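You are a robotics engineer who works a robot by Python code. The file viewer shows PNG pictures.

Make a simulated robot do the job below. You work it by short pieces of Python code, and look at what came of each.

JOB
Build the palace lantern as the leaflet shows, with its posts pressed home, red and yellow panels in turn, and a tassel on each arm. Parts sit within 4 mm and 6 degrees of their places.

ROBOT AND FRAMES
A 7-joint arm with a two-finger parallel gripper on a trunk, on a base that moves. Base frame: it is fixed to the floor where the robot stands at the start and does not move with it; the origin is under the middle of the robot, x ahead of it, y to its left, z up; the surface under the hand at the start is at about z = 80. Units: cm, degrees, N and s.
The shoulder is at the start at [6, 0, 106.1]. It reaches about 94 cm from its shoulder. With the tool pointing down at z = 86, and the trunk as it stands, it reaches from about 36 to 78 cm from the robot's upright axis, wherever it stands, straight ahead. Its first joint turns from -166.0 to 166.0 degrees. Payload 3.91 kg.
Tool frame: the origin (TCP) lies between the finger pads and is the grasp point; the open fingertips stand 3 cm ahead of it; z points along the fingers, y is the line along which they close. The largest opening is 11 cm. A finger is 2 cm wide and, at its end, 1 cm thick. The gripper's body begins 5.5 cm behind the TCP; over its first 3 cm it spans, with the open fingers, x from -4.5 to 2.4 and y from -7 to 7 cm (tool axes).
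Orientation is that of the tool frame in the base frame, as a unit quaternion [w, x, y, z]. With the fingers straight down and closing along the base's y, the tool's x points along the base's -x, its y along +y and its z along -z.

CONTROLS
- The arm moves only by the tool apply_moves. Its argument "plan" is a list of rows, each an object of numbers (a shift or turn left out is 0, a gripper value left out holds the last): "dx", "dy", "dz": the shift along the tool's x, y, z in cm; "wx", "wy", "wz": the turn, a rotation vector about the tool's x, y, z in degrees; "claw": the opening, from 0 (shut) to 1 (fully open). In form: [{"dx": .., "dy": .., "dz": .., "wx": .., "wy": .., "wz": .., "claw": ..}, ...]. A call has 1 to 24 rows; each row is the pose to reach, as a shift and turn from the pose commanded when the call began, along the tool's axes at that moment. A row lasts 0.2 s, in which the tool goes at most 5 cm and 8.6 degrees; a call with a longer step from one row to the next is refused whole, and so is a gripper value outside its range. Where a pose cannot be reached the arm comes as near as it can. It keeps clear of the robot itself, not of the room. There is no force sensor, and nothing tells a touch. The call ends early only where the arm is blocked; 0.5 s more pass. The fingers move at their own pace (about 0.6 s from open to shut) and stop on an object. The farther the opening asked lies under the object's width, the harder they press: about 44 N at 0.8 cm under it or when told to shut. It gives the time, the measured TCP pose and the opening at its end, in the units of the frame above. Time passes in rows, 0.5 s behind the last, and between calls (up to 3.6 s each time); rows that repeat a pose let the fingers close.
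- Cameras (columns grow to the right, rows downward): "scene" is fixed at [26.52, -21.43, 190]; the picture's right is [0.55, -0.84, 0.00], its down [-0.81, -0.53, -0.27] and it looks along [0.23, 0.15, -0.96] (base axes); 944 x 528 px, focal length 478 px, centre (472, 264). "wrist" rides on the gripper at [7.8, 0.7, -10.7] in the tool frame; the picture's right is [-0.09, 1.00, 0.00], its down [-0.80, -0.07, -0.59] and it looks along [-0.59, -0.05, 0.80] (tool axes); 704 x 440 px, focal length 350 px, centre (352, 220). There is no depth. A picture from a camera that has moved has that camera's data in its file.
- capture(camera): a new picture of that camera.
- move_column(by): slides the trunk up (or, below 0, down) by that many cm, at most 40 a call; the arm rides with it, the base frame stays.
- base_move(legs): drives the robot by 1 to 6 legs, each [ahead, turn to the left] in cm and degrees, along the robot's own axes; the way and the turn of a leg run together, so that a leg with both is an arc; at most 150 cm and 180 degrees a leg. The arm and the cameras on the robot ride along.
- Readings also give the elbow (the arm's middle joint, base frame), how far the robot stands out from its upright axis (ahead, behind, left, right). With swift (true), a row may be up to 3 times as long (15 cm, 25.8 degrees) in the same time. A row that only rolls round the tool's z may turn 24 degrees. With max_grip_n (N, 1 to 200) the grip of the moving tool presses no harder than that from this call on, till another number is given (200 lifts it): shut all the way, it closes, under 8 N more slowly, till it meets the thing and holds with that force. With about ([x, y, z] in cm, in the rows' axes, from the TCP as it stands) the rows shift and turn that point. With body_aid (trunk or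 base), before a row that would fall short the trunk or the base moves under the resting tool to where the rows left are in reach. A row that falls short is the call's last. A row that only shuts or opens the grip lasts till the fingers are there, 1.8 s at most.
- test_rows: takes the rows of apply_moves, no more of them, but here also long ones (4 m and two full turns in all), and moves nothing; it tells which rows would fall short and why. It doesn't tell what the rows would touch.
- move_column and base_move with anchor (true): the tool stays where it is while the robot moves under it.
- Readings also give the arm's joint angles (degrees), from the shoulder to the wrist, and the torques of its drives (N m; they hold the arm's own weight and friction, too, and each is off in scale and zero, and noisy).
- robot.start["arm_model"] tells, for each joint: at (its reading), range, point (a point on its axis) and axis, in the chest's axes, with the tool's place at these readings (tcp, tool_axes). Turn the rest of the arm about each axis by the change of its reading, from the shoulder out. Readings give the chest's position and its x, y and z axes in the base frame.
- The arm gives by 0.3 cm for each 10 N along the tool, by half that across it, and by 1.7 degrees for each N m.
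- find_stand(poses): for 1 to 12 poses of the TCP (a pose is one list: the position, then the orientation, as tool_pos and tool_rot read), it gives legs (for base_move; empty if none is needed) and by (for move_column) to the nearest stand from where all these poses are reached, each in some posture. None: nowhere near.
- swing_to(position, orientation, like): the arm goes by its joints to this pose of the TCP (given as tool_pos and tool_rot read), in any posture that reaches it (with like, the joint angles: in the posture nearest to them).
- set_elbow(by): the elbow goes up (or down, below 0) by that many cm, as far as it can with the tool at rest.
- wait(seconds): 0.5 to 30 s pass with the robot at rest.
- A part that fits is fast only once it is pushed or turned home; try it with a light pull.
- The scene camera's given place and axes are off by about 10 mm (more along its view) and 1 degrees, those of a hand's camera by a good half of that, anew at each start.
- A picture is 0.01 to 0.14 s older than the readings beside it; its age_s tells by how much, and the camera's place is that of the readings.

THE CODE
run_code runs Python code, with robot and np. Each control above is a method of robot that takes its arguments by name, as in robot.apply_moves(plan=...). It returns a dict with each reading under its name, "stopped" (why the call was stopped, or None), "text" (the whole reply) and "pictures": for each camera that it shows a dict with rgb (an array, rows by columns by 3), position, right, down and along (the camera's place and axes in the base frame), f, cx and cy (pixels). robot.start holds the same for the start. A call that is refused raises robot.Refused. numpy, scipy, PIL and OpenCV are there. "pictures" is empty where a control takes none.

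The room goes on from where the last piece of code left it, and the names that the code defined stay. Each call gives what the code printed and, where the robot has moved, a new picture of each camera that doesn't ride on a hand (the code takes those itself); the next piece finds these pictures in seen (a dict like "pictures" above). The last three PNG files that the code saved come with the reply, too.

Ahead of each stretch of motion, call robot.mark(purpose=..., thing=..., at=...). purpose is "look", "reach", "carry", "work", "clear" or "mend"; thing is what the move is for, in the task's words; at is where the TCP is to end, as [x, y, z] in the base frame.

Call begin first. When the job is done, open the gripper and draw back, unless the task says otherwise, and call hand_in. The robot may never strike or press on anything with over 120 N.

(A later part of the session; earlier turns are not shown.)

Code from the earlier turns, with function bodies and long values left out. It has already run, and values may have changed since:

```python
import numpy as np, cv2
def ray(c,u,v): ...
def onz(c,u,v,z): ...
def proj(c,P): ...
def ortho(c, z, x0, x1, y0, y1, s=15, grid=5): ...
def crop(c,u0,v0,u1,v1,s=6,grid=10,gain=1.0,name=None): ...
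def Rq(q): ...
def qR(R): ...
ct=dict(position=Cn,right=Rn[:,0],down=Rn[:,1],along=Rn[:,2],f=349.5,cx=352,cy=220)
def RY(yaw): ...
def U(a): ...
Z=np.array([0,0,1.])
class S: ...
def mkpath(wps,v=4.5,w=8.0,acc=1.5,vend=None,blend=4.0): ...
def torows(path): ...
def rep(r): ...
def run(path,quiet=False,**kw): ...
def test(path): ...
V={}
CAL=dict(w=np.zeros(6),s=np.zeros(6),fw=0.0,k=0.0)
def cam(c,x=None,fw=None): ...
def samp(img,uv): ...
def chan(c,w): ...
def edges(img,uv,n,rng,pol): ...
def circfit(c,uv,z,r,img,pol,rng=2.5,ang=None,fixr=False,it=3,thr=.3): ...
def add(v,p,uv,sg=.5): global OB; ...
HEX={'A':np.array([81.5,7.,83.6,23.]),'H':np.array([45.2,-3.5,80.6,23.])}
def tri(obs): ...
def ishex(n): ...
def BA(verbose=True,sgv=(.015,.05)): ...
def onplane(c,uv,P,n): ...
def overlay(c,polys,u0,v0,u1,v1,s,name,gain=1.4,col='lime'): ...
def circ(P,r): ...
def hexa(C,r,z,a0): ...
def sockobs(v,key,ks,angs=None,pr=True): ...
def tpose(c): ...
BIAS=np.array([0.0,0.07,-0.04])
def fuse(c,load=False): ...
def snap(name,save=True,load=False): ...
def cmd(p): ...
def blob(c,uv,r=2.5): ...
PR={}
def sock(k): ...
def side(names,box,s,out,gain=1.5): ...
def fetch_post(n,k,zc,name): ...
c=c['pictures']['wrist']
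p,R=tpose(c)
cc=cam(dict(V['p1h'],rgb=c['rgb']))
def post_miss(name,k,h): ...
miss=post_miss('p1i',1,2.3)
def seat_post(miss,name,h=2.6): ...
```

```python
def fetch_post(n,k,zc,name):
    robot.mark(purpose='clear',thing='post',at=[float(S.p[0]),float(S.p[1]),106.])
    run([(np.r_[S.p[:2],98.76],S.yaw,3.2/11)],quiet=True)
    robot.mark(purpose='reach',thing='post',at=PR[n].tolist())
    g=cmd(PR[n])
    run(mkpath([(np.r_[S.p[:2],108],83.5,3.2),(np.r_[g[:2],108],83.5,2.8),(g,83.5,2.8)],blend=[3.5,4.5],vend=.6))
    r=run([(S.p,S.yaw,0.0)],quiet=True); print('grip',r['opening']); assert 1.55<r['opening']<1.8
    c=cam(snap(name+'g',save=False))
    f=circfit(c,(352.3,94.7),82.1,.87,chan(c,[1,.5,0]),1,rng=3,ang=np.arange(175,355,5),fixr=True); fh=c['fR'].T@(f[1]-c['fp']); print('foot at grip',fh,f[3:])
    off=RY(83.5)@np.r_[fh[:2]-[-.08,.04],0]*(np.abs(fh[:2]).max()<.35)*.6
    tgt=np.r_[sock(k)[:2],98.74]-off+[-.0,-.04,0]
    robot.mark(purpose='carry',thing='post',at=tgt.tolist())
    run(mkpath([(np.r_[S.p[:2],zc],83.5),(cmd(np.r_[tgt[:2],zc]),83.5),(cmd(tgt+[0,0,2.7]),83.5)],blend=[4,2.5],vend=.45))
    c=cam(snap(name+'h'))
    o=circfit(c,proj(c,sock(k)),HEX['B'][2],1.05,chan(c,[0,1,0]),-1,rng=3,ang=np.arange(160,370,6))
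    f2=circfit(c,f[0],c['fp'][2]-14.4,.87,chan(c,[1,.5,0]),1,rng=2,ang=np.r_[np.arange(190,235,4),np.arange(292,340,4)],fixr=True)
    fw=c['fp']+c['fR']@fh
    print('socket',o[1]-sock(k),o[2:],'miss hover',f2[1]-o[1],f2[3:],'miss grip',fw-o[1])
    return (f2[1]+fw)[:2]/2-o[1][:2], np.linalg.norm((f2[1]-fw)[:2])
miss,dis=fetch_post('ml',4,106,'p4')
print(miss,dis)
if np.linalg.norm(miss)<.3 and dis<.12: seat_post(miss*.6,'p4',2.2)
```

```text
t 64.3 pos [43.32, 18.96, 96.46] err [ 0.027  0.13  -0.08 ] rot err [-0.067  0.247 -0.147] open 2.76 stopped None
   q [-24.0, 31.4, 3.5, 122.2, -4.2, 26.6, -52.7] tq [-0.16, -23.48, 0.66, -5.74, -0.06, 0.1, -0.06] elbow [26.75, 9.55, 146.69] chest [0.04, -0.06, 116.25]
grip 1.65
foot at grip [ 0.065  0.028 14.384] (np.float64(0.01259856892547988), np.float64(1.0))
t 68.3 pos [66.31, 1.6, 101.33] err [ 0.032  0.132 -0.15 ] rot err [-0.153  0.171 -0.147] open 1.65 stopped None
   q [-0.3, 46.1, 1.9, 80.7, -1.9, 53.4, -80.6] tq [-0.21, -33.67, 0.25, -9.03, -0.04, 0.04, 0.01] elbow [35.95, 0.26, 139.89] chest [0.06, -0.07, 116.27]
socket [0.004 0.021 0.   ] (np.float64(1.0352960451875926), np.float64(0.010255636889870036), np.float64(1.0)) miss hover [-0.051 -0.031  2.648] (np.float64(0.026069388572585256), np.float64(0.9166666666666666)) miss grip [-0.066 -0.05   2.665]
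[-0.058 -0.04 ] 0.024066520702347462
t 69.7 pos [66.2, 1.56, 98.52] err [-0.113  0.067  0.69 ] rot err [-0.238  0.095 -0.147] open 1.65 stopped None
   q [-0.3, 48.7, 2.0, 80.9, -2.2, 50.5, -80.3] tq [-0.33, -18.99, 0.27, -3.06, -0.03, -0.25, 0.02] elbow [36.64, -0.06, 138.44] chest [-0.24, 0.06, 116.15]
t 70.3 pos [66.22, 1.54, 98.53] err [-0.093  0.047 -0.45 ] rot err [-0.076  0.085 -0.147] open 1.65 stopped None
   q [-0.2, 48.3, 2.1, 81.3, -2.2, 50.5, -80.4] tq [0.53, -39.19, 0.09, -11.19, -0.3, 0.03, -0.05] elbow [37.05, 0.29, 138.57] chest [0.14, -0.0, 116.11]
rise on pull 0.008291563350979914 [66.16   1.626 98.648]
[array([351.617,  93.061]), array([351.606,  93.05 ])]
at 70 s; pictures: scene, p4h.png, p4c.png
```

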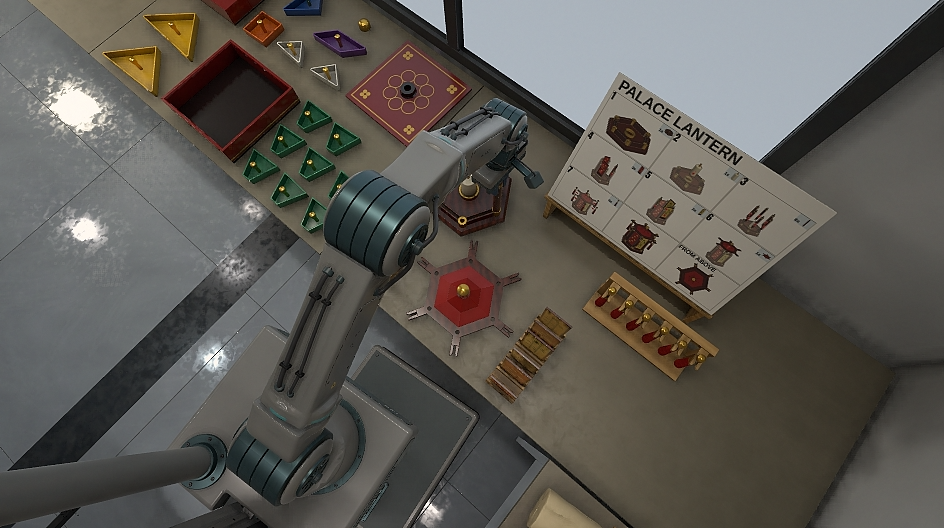

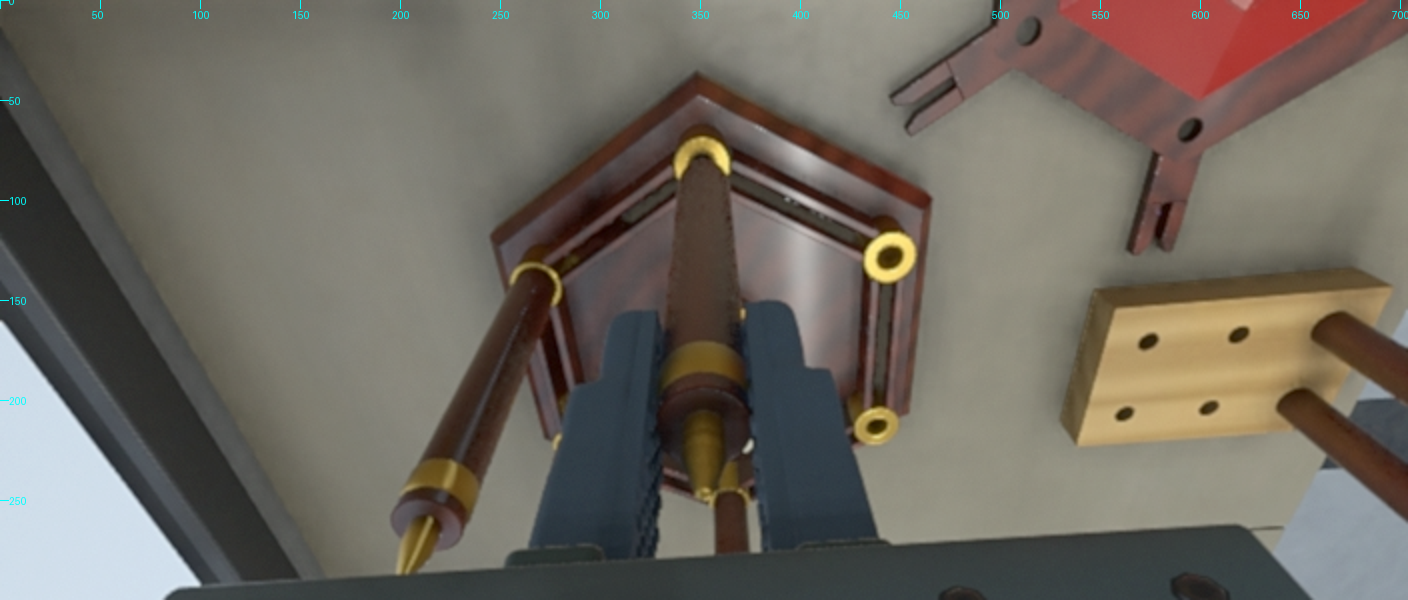

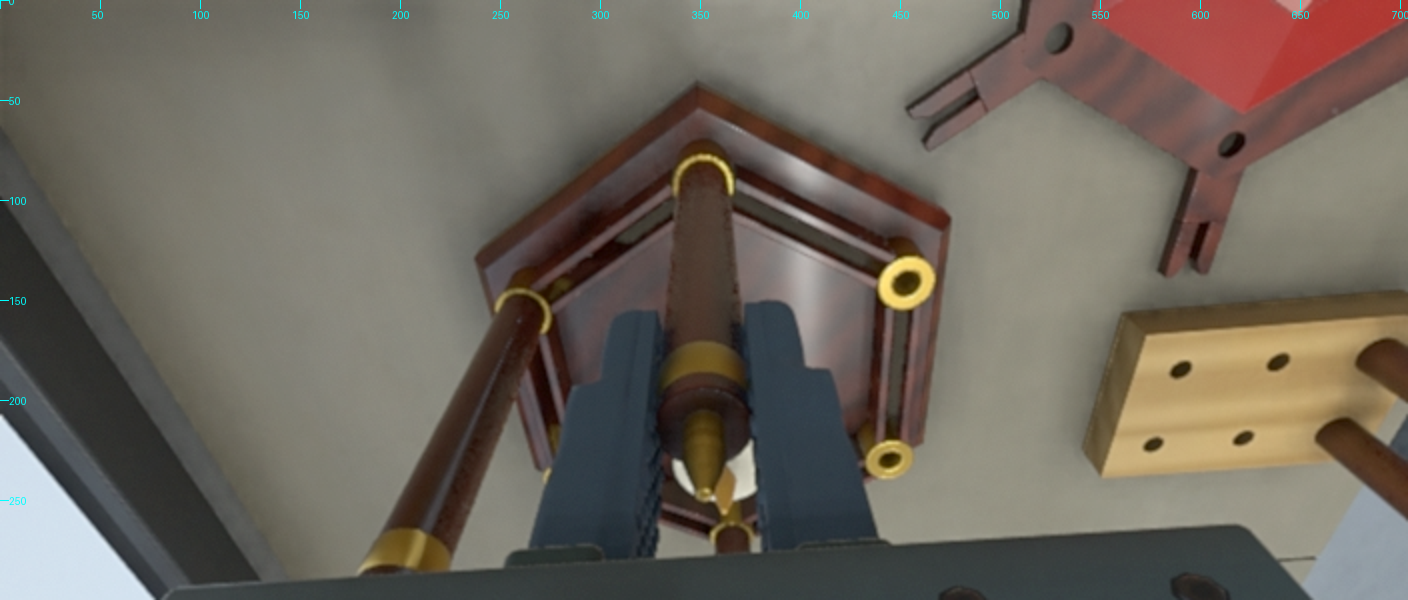

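```python
miss,dis=fetch_post('nr',2,106,'p2')
print(miss,dis)
assert np.linalg.norm(miss)<.3 and dis<.12
seat_post(miss*.6,'p2',2.2)
assert abs(V['p2c']['fp'][2]-V['p2b']['fp'][2])<.08
miss,dis=fetch_post('nl',3,106,'p3')
print(miss,dis)
assert np.linalg.norm(miss)<.3 and dis<.12
seat_post(miss*.6,'p3',2.2)
```

```text
t 74.6 pos [38.52, 15.16, 96.56] err [-0.122  0.059  0.02 ] rot err [ 0.076 -0.085  0.014] open 2.75 stopped None
   q [-20.6, 26.2, 5.0, 133.7, -6.3, 20.1, -52.5] tq [-0.52, -20.21, 0.36, -4.66, -0.07, -0.02, 0.06] elbow [24.6, 7.57, 148.67] chest [0.11, -0.01, 116.14]
grip 1.65
foot at grip [ 0.027 -0.072 14.392] (np.float64(0.010887278482683964), np.float64(0.9444444444444444))
t 78.4 pos [60.32, 15.01, 101.5] err [-0.019  0.034  0.02 ] rot err [-0.009 -0.162  0.014] open 1.65 stopped None
   q [-12.3, 40.8, 4.6, 91.1, -4.1, 48.3, -64.8] tq [-0.2, -31.33, 0.54, -8.71, -0.07, 0.09, -0.04] elbow [32.97, 6.1, 142.81] chest [0.11, -0.01, 116.14]
socket [ 0.059 -0.029  0.   ] (np.float64(1.018614366578204), np.float64(0.011714797803800957), np.float64(1.0)) miss hover [-0.108  0.024  2.715] (np.float64(0.021200770274202186), np.float64(0.875)) miss grip [-0.091 -0.004  2.724]
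[-0.099  0.01 ] 0.032598397031406684
t 80.0 pos [60.48, 14.92, 98.76] err [ 0.082 -0.05   0.93 ] rot err [ 0.085  0.076 -0.309] open 1.65 stopped None
   q [-12.3, 43.9, 4.6, 90.8, -4.5, 45.6, -64.6] tq [-0.62, -16.34, 0.51, -3.81, 0.0, -0.66, 0.03] elbow [34.5, 6.39, 140.81] chest [-0.1, -0.06, 116.22]
t 80.6 pos [60.48, 14.92, 98.76] err [ 0.082 -0.05  -0.22 ] rot err [ 0.085  0.076 -0.309] open 1.65 stopped None
   q [-12.2, 43.4, 4.6, 91.3, -4.5, 45.4, -64.6] tq [-0.36, -35.03, 1.21, -9.35, 0.1, -0.11, -0.06] elbow [34.19, 6.57, 141.14] chest [-0.0, 0.05, 116.13]
rise on pull 0.0007473558533774849 [60.487 14.945 98.738]
[array([351.554,  93.871]), array([351.615,  93.85 ])]
t 84.7 pos [39.18, 19.34, 96.58] err [0.072 0.045 0.04 ] rot err [-0.162  0.009  0.176] open 2.89 stopped None
   q [-25.3, 28.5, 5.7, 128.9, -7.2, 23.1, -46.7] tq [-0.48, -21.36, 0.43, -5.16, -0.03, -0.03, 0.05] elbow [25.28, 9.59, 148.06] chest [0.01, 0.07, 116.2]
grip 1.67
foot at grip [-0.108 -0.066 14.373] (np.float64(0.010145615200567065), np.float64(1.0))
t 88.3 pos [59.28, 6.61, 101.53] err [-0.088  0.174  0.05 ] rot err [-0.162  0.009  0.176] open 1.67 stopped None
   q [-4.5, 37.7, 3.6, 97.0, -3.3, 45.6, -74.0] tq [0.06, -29.81, 0.33, -7.79, -0.07, 0.01, -0.03] elbow [32.38, 2.25, 143.96] chest [0.01, 0.12, 115.98]
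socket [ 0.037 -0.074  0.   ] (np.float64(1.0195190056346348), np.float64(0.010023899581957625), np.float64(1.0)) miss hover [-0.083  0.135  2.761] (np.float64(0.01859830262491029), np.float64(0.8333333333333334)) miss grip [-0.072  0.102  2.788]
[-0.078  0.119] 0.03480670644487601
t 90.0 pos [59.44, 6.41, 98.68] err [0.026 0.045 0.85 ] rot err [-0.247 -0.067  0.176] open 1.67 stopped None
   q [-4.4, 40.8, 3.5, 97.0, -3.7, 42.4, -73.7] tq [0.03, -14.28, 0.39, -2.48, -0.02, -0.32, -0.03] elbow [33.71, 2.19, 142.6] chest [-0.24, -0.02, 116.08]
t 90.6 pos [59.43, 6.4, 98.68] err [ 0.016  0.035 -0.3  ] rot err [-0.247 -0.067  0.176] open 1.67 stopped None
   q [-4.3, 40.4, 3.6, 97.6, -3.7, 42.2, -73.7] tq [-0.07, -33.3, 0.75, -8.39, -0.01, 0.28, -0.04] elbow [33.35, 2.17, 142.43] chest [0.02, -0.01, 116.18]
rise on pull -0.0008353339469380217 [59.425  6.504 98.644]
[array([351.621,  95.467]), array([351.645,  95.436])]
at 91 s; pictures: scene, p2c.png, p3h.png, p3c.png
```

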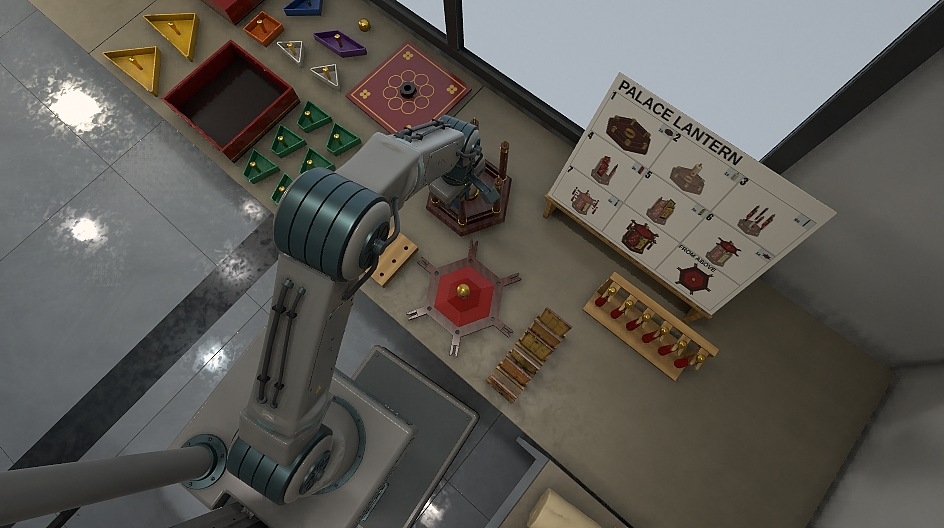

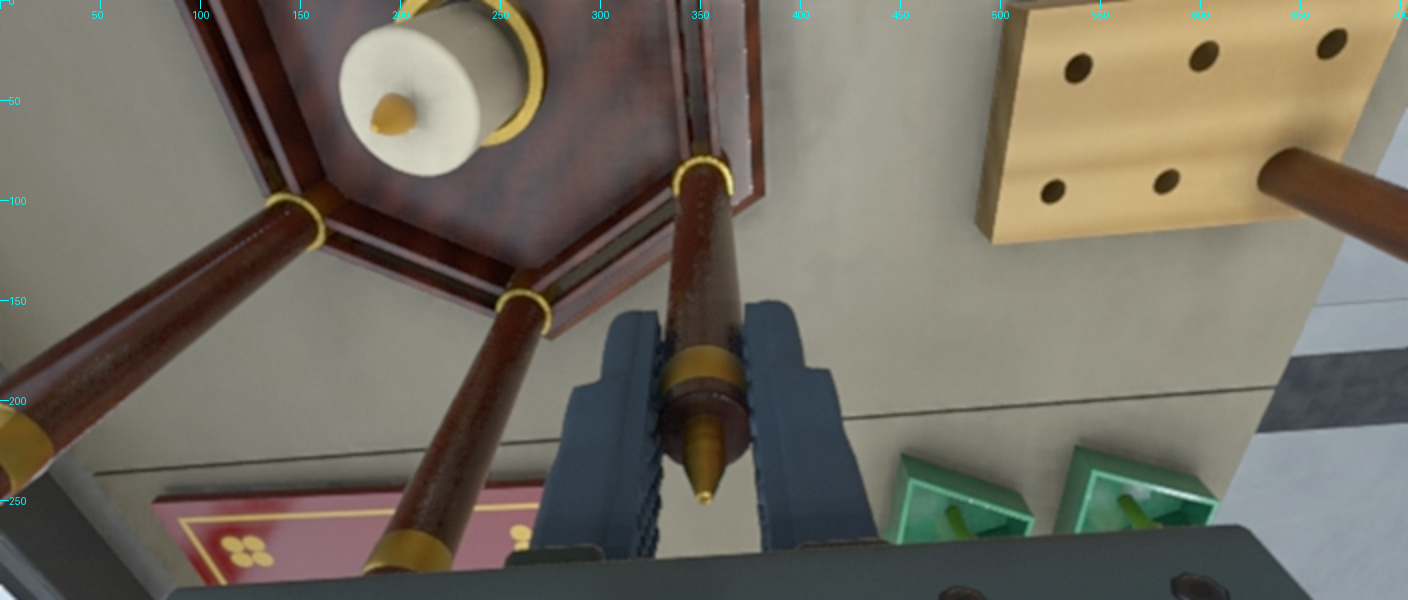

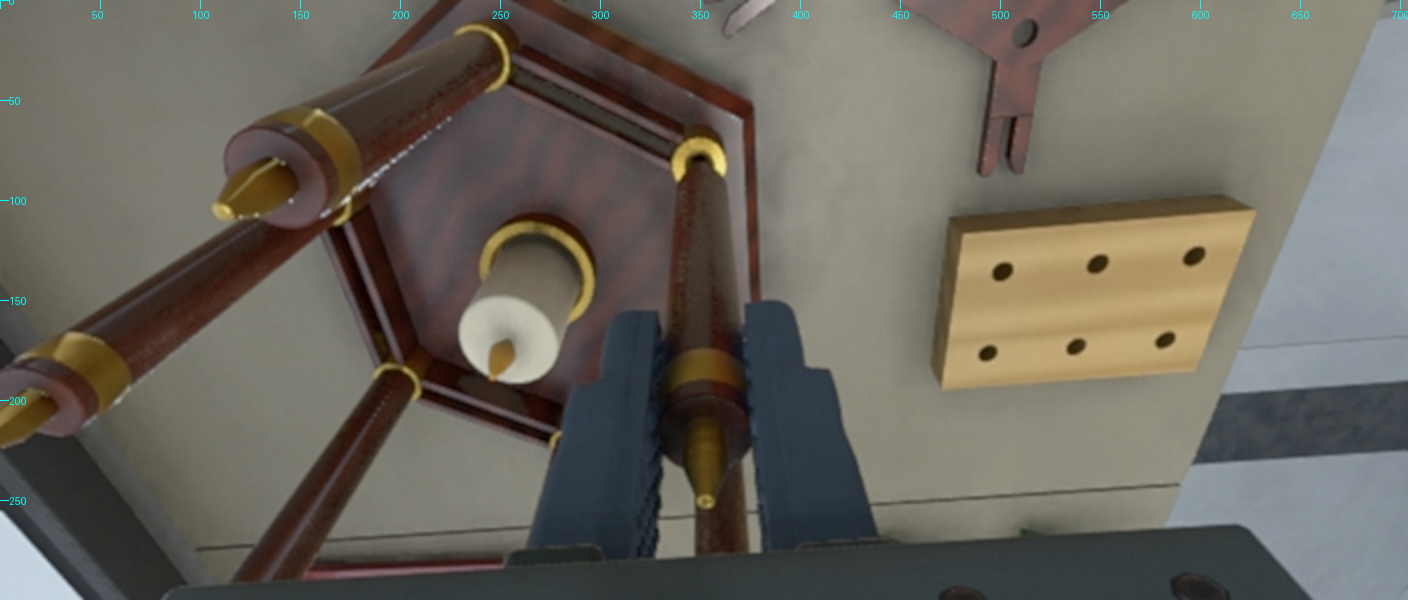

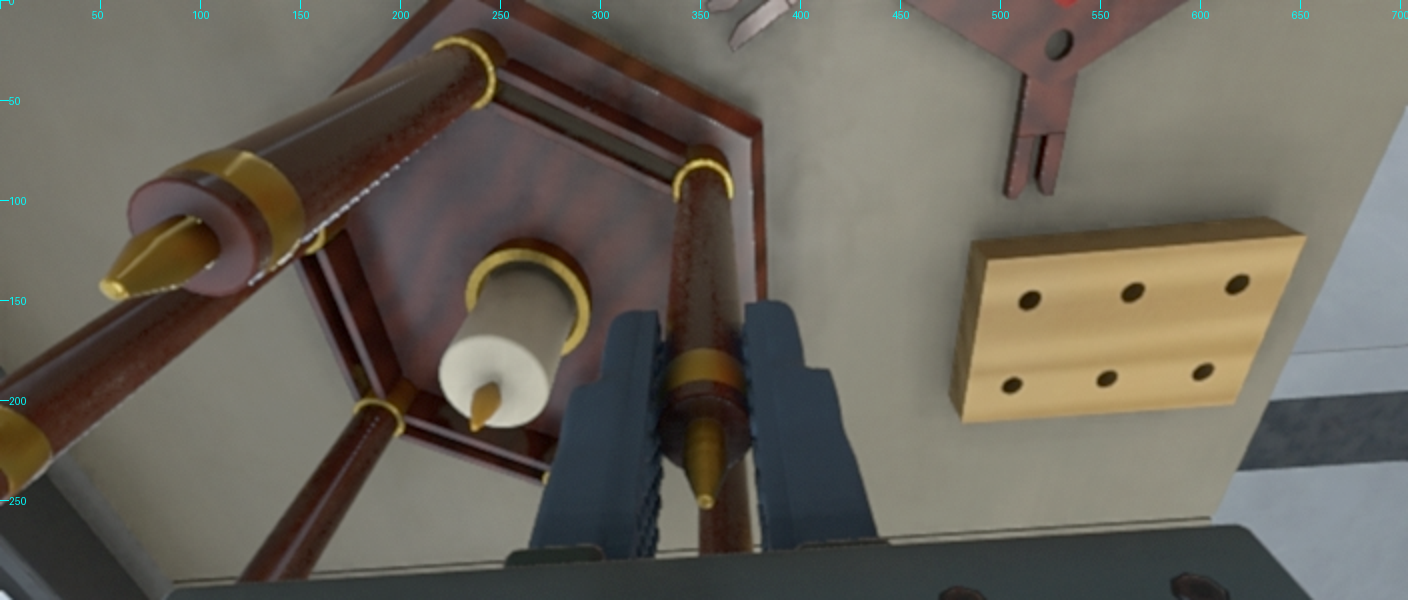

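```python
c0=cam(V['w0']);c1=cam(V['w1'])
print(tri([(c0,(398.3,256.5)),(c1,(162.5,14.5))]),tri([(c0,(395.8,272.3)),(c1,(154.5,53))]))
zt=tri([(c0,(398.3,256.5)),(c1,(162.5,14.5))])[2]
E=[((340.5,158),(412.5,159)),((339.8,201),(406.3,202)),((339.5,221.3),(403,222.3)),((340,255.5),(398.3,256.5)),((339.8,271.3),(395.8,272.3))]
PN=[]
for a,b in E: PN.append((onz(c0,*a,zt),onz(c0,*b,zt)))
PN.append((onz(c1,39.5,51.5,zt),onz(c1,144.5,100.5,zt)))
for a,b in PN: print((a+b)/2,np.linalg.norm(a-b),np.degrees(np.arctan2(*(b-a)[1::-1])))
overlay(cam(V['s6']),[np.array(p) for p in PN],475,295,585,410,11,'a.png')
```

```text
[ 43.841 -20.025  96.8  ] [ 46.228 -20.298  96.723]
[ 32.331 -21.835  96.8  ] 6.160561487281036 84.36558906598115
[ 36.706 -22.33   96.8  ] 6.188999932616336 84.17961037052967
[ 39.049 -22.611  96.8  ] 6.165061786159821 84.06797389452511
[ 43.496 -23.047  96.8  ] 6.104863149405122 83.84045417974764
[ 45.792 -23.314  96.8  ] 6.084733882170958 83.71838003095907
[ 49.245 -23.731  96.8  ] 6.202187911874921 84.24120119596137
at 91 s; pictures: a.png
```

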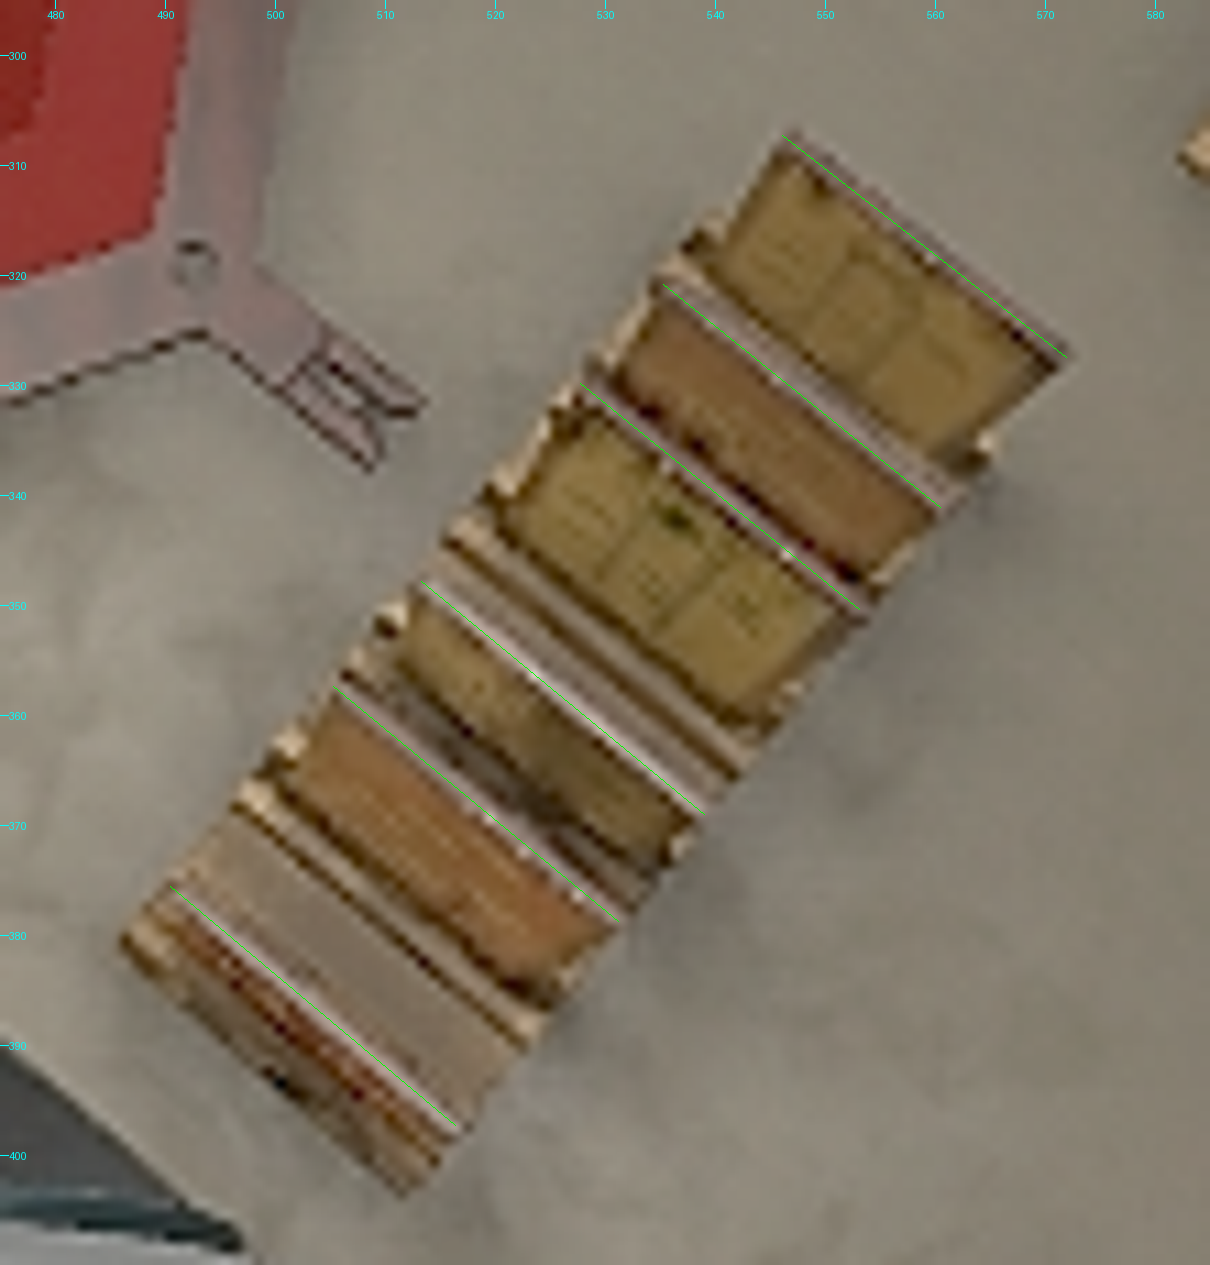

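```python
robot.mark(purpose='clear',thing='post',at=[float(S.p[0]),float(S.p[1]),106.])
run([(np.r_[S.p[:2],98.76],S.yaw,3.2/11)],quiet=True)
robot.mark(purpose='reach',thing='red panel',at=[32.85,-21.9,97.3])
r=run(mkpath([(np.r_[S.p[:2],109],83.5,3.2),(cmd((32.6,-21.87,109)),83.7,2.2),(cmd((32.6,-21.87,103)),83.7,2.2)],blend=[4,4],vend=.6))
c=snap('q0a')
crop(c,290,0,420,200,7,10,1.5,'a.png')
```

```text
t 95.3 pos [32.5, -21.87, 102.95] err [-0.1   0.07 -0.09] rot err [-0.076  0.085 -0.024] open 2.28 stopped None
   q [34.1, 15.0, -6.0, 134.9, 2.8, 30.3, -125.8] tq [-0.33, -16.88, 0.09, -6.2, -0.03, 0.02, 0.05] elbow [16.62, -7.65, 151.93] chest [-0.03, -0.03, 116.23]
at 95 s; pictures: scene, q0a.png, a.png
```

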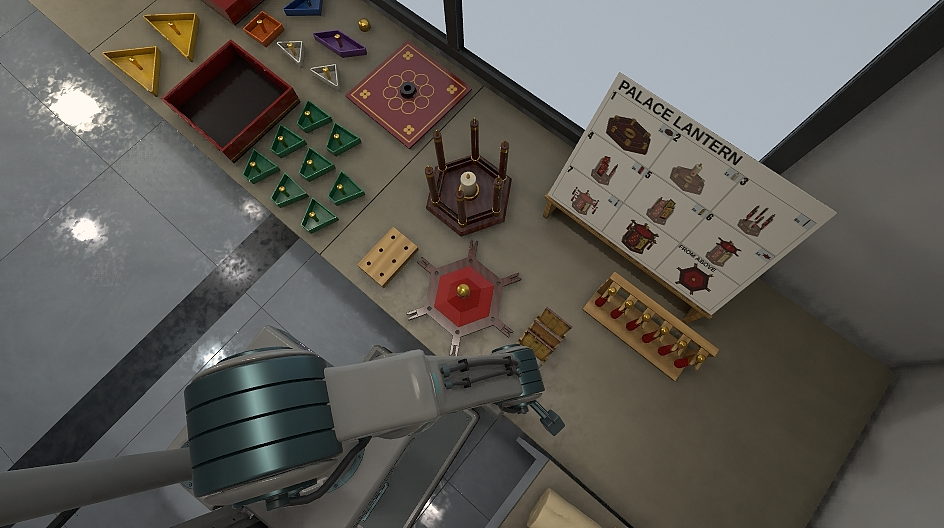

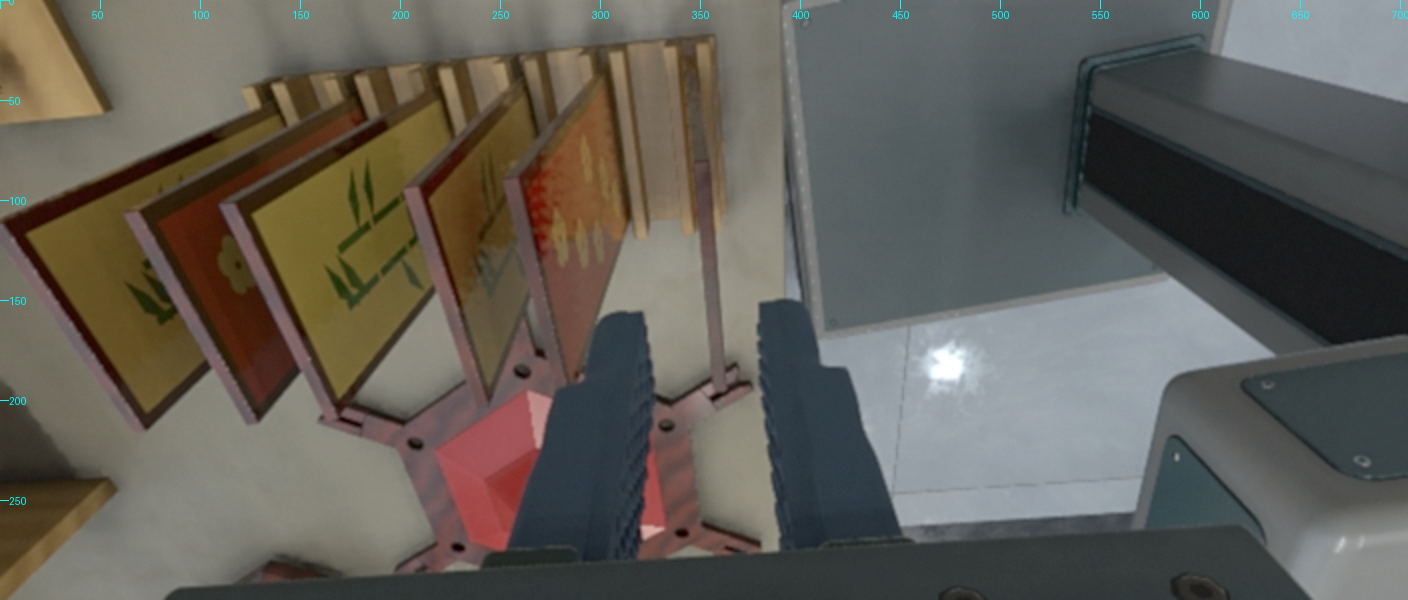

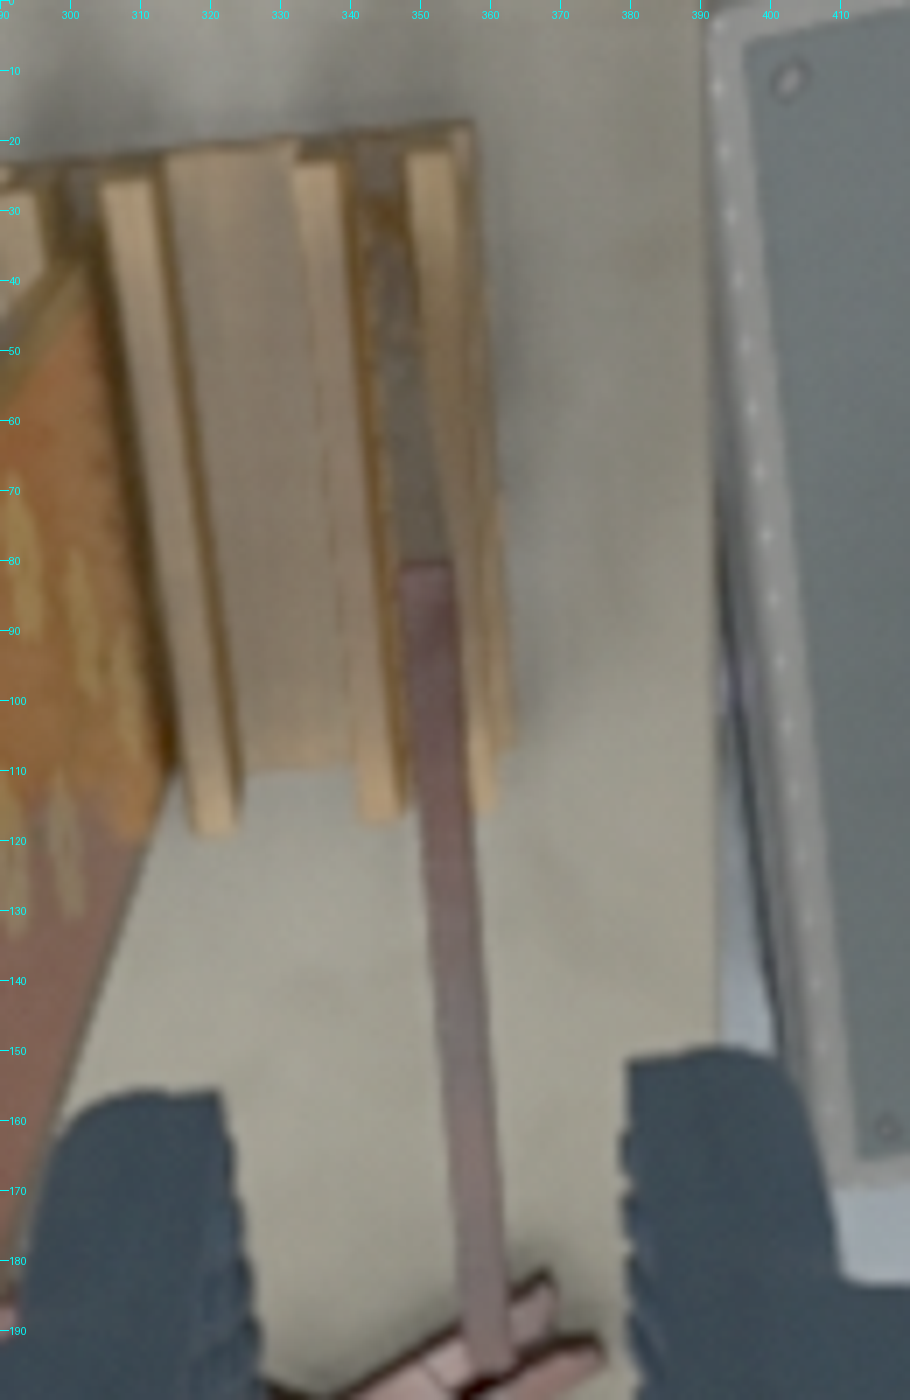

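```python
c=cam(V['q0a'])
TE=[((350.7,80),(360.3,195.3)),((256.3,89.5),None),((206.3,94),(242.5,203)),((114.5,101),(166.5,208.5)),((66.5,106),(125,211.5)),(None,(70,215))]
for i,(a,b) in enumerate(TE):
    for j,uv in enumerate((a,b)):
        if uv and i<5: print(i,j,tri([(c,uv),(c0,E[i][j])]),onz(c,*uv,96.8))
print(tri([(c,(70,215)),(c1,(144.5,100.5))]))
# rails: slot centre
for z in (82.3,82.6,83):
    a=onz(c,343.3,22.5,z);b=onz(c,351.3,116.5,z);print(z,a,b,(a+b)/2,np.linalg.norm(a-b),np.degrees(np.arctan2(*(b-a)[1::-1])))
print('rail corner',tri([(c,(354.5,21.7)),(c0,(338,100))]))
print('floor corner',tri([(c,(358,18)),(c0,(338.3,92))]))
crop(c,0,10,330,225,5,10,1.5,'a.png')
```

```text
0 0 [ 31.985 -24.897  96.883] [ 31.987 -24.879  96.8  ]
0 1 [ 32.619 -18.755  96.908] [ 32.662 -18.647  96.8  ]
1 0 [ 36.298 -25.372  96.984] [ 36.379 -25.306  96.8  ]
2 0 [ 38.618 -25.633  97.005] [ 38.747 -25.561  96.8  ]
2 1 [ 39.268 -19.554  96.966] [ 39.373 -19.439  96.8  ]
3 0 [ 43.159 -26.085  96.798] [ 43.147 -26.091  96.8  ]
3 1 [ 43.684 -20.026  96.966] [ 43.823 -19.928  96.8  ]
4 0 [ 45.481 -26.33   96.815] [ 45.529 -26.316  96.8  ]
4 1 [ 46.124 -20.283  96.891] [ 46.292 -20.199  96.8  ]
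[ 49.526 -20.622  96.855]
82.3 [ 32.441 -25.514  82.3  ] [ 33.27  -18.027  82.3  ] [ 32.855 -21.77   82.3  ] 7.533389211872076 83.6860447265697
82.6 [ 32.429 -25.549  82.6  ] [ 33.249 -18.134  82.6  ] [ 32.839 -21.841  82.6  ] 7.460966400834746 83.68604472656969
83 [ 32.412 -25.596  83.   ] [ 33.222 -18.276  83.   ] [ 32.817 -21.936  83.   ] 7.364402652784969 83.68604472656973
rail corner [ 31.556 -25.46   82.666]
floor corner [ 31.244 -25.435  80.64 ]
at 95 s; pictures: a.png
```

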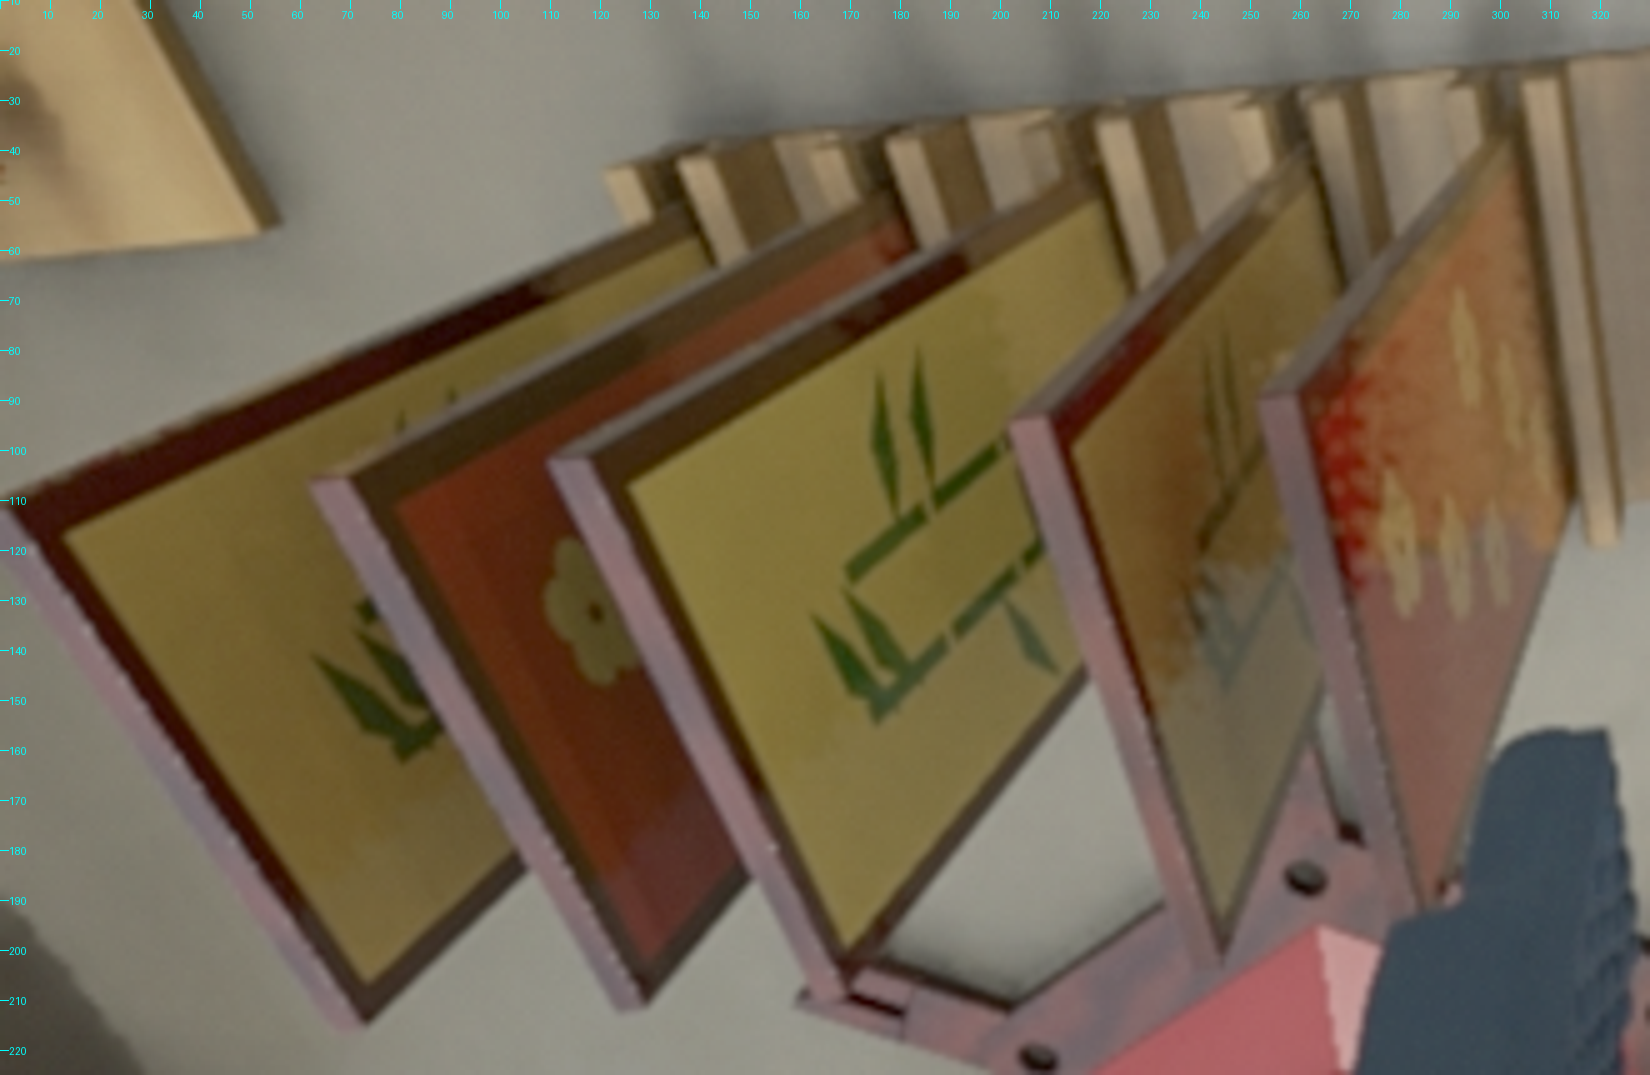

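```python
AX=U(-6.35)
QS=[np.array([32.84,-21.87,97.4])+3.39*i*AX for i in range(6)]
LEAN=[-1,1,-1,1,-1,-1]
def slot(a,z): B=HEX['B']; return np.r_[B[:2],z]+CAL['R']*np.cos(np.pi/6)*U(a)
def panel_inhand(name):
    c=cam(V[name]); ctl=cam(ct); ctl['rgb']=c['rgb']; return ctl
r=run(mkpath([(cmd(QS[0]-.24*AX),83.65,2.2)],vend=.6))
r=run([(cmd(QS[0]),83.65,0.0)],max_grip_n=25)
c=snap('q0g')
crop(c,320,30,390,290,6,10,1.5,'a.png')
a=HEX['B'][3]-30
g=S.p.copy()
pa=mkpath([(g+Z*13,83.65),(g+Z*20+9*U(83.65),83.65),(cmd(slot(a,119.5)-9*AX+[0,-4,0]),83.5),(cmd(slot(a,118.5)-3*AX),83.5)],blend=[5,8,5],vend=.6)
print(len(pa));test(pa)
test([(cmd(slot(a,z)),83.5,0) for z in (110,112,114,116,117,118)])
```

```text
t 96.6 pos [32.6, -21.78, 97.36] err [-0.001  0.133 -0.08 ] rot err [-0.076  0.085  0.026] open 2.28 stopped None
   q [34.2, 23.7, -5.9, 136.1, 6.3, 20.5, -129.1] tq [-0.07, -19.22, 0.24, -4.55, 0.07, -0.01, -0.01] elbow [21.47, -10.46, 149.67] chest [-0.02, -0.04, 116.2]
t 97.6 pos [32.82, -22.02, 97.64] err [-0.02 -0.08  0.2 ] rot err [-0.076  0.085  0.026] open 0.34 stopped None
   q [33.9, 23.8, -5.9, 135.6, 6.3, 20.9, -128.8] tq [0.1, -20.45, 0.01, -4.46, 0.03, -0.03, -0.03] elbow [21.47, -10.46, 149.67] chest [-0.02, -0.03, 116.2]
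20
every row is in reach
every row is in reach
at 98 s; pictures: scene, q0g.png, a.png
```

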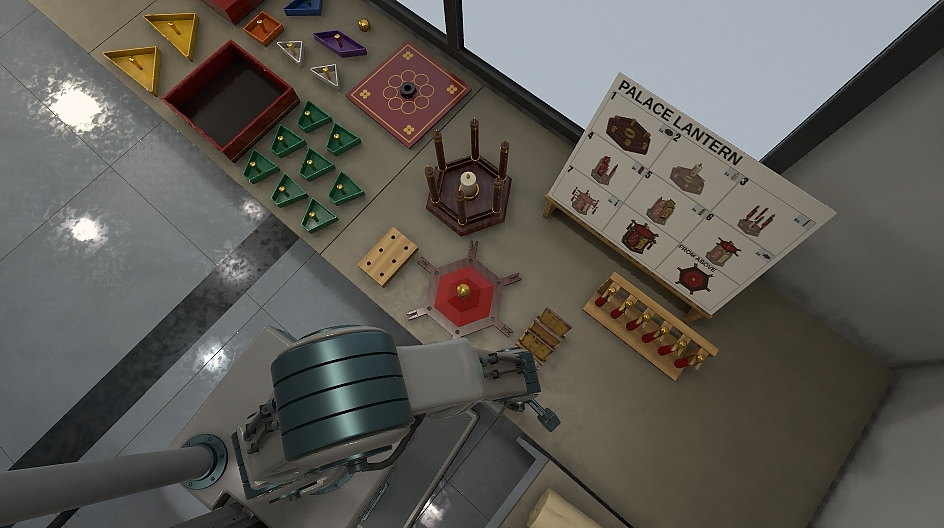

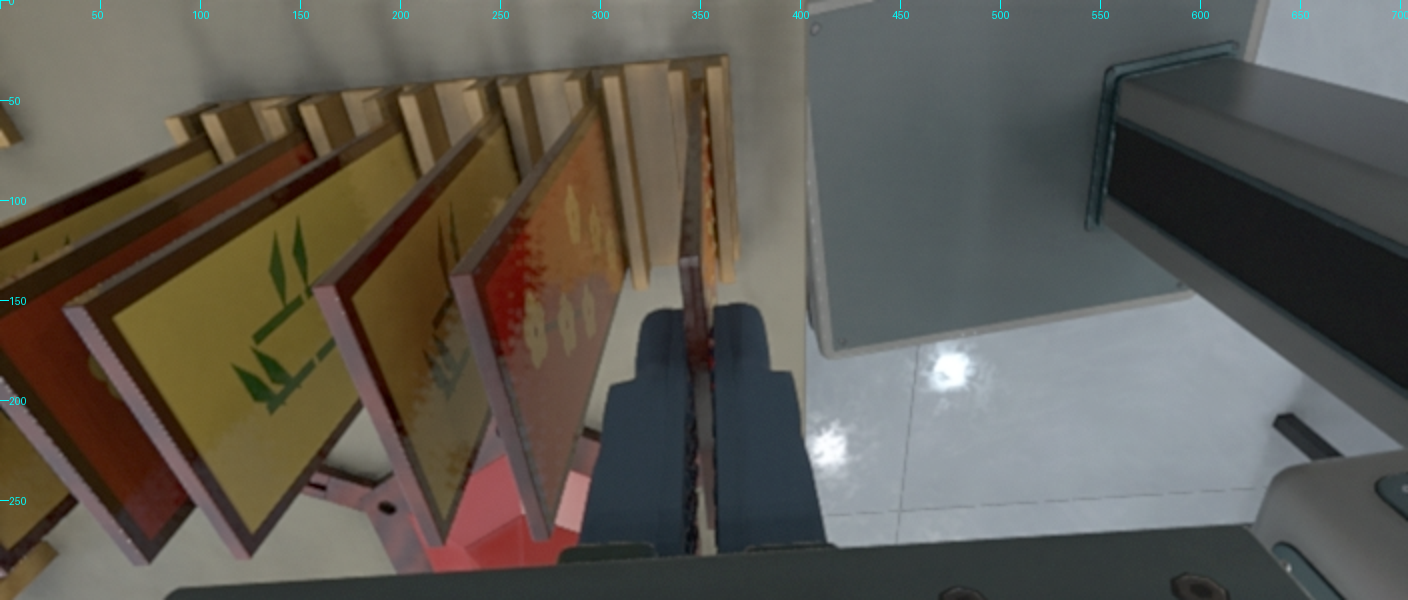

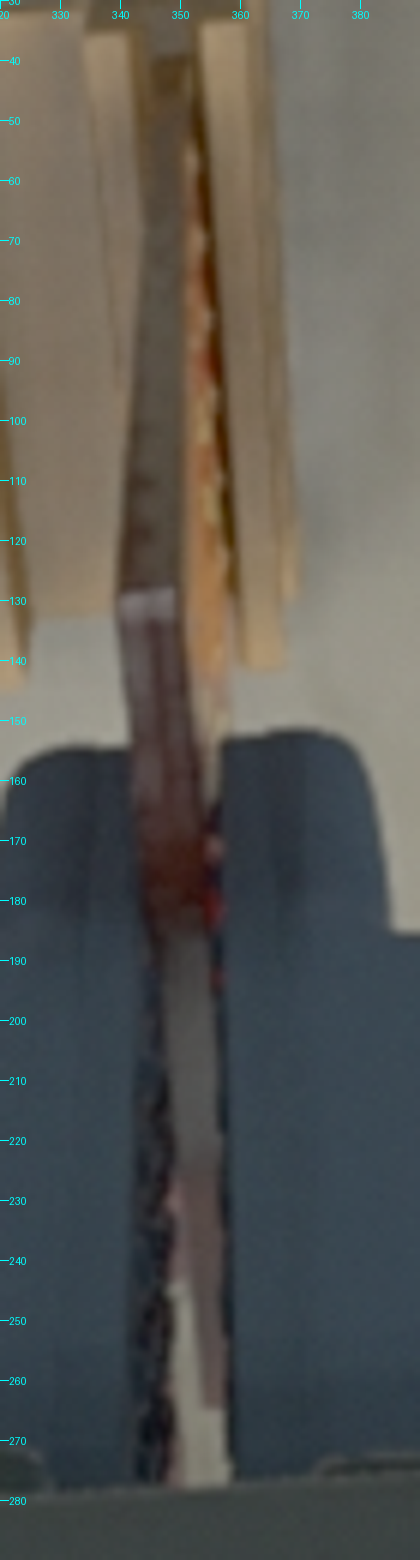

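```python
ctl=cam(ct)
for zt_ in (.5,.6,.7): print(zt_,onz(ctl,344.5,128.3,zt_),onz(ctl,354.3,264.7,zt_))
print(V['q0g']['fp'])
robot.mark(purpose='carry',thing='red panel',at=slot(a,99.1).tolist())
pa=mkpath([(g+Z*13,83.65),(g+Z*20+9*U(83.65),83.65),(cmd(slot(a,120)-7*AX+[0,-4,0]),83.5),(cmd(slot(a,117)),83.5)],blend=[5,8,4],vend=.45)
r=run(pa); c=snap('q0h')
crop(c,300,0,410,200,7,10,1.5,'a.png')
```

```text
0.5 [ 3.057 -0.019  0.5  ] [-3.088 -0.174  0.5  ]
0.6 [ 3.017 -0.024  0.6  ] [-3.184 -0.181  0.6  ]
0.7 [ 2.978 -0.029  0.7  ] [-3.28  -0.187  0.7  ]
[ 32.825 -21.925  97.529]
t 102.3 pos [74.61, 9.14, 117.05] err [0.045 0.097 0.01 ] rot err [-0.076  0.085  0.176] open 0.32 stopped None
   q [-5.1, 58.1, 9.3, 31.1, -8.0, 91.3, -73.7] tq [-0.54, -38.65, 0.45, -9.7, -0.13, 0.03, -0.02] elbow [39.85, 3.32, 133.13] chest [0.01, -0.01, 116.2]
at 102 s; pictures: scene, q0h.png, a.png
```

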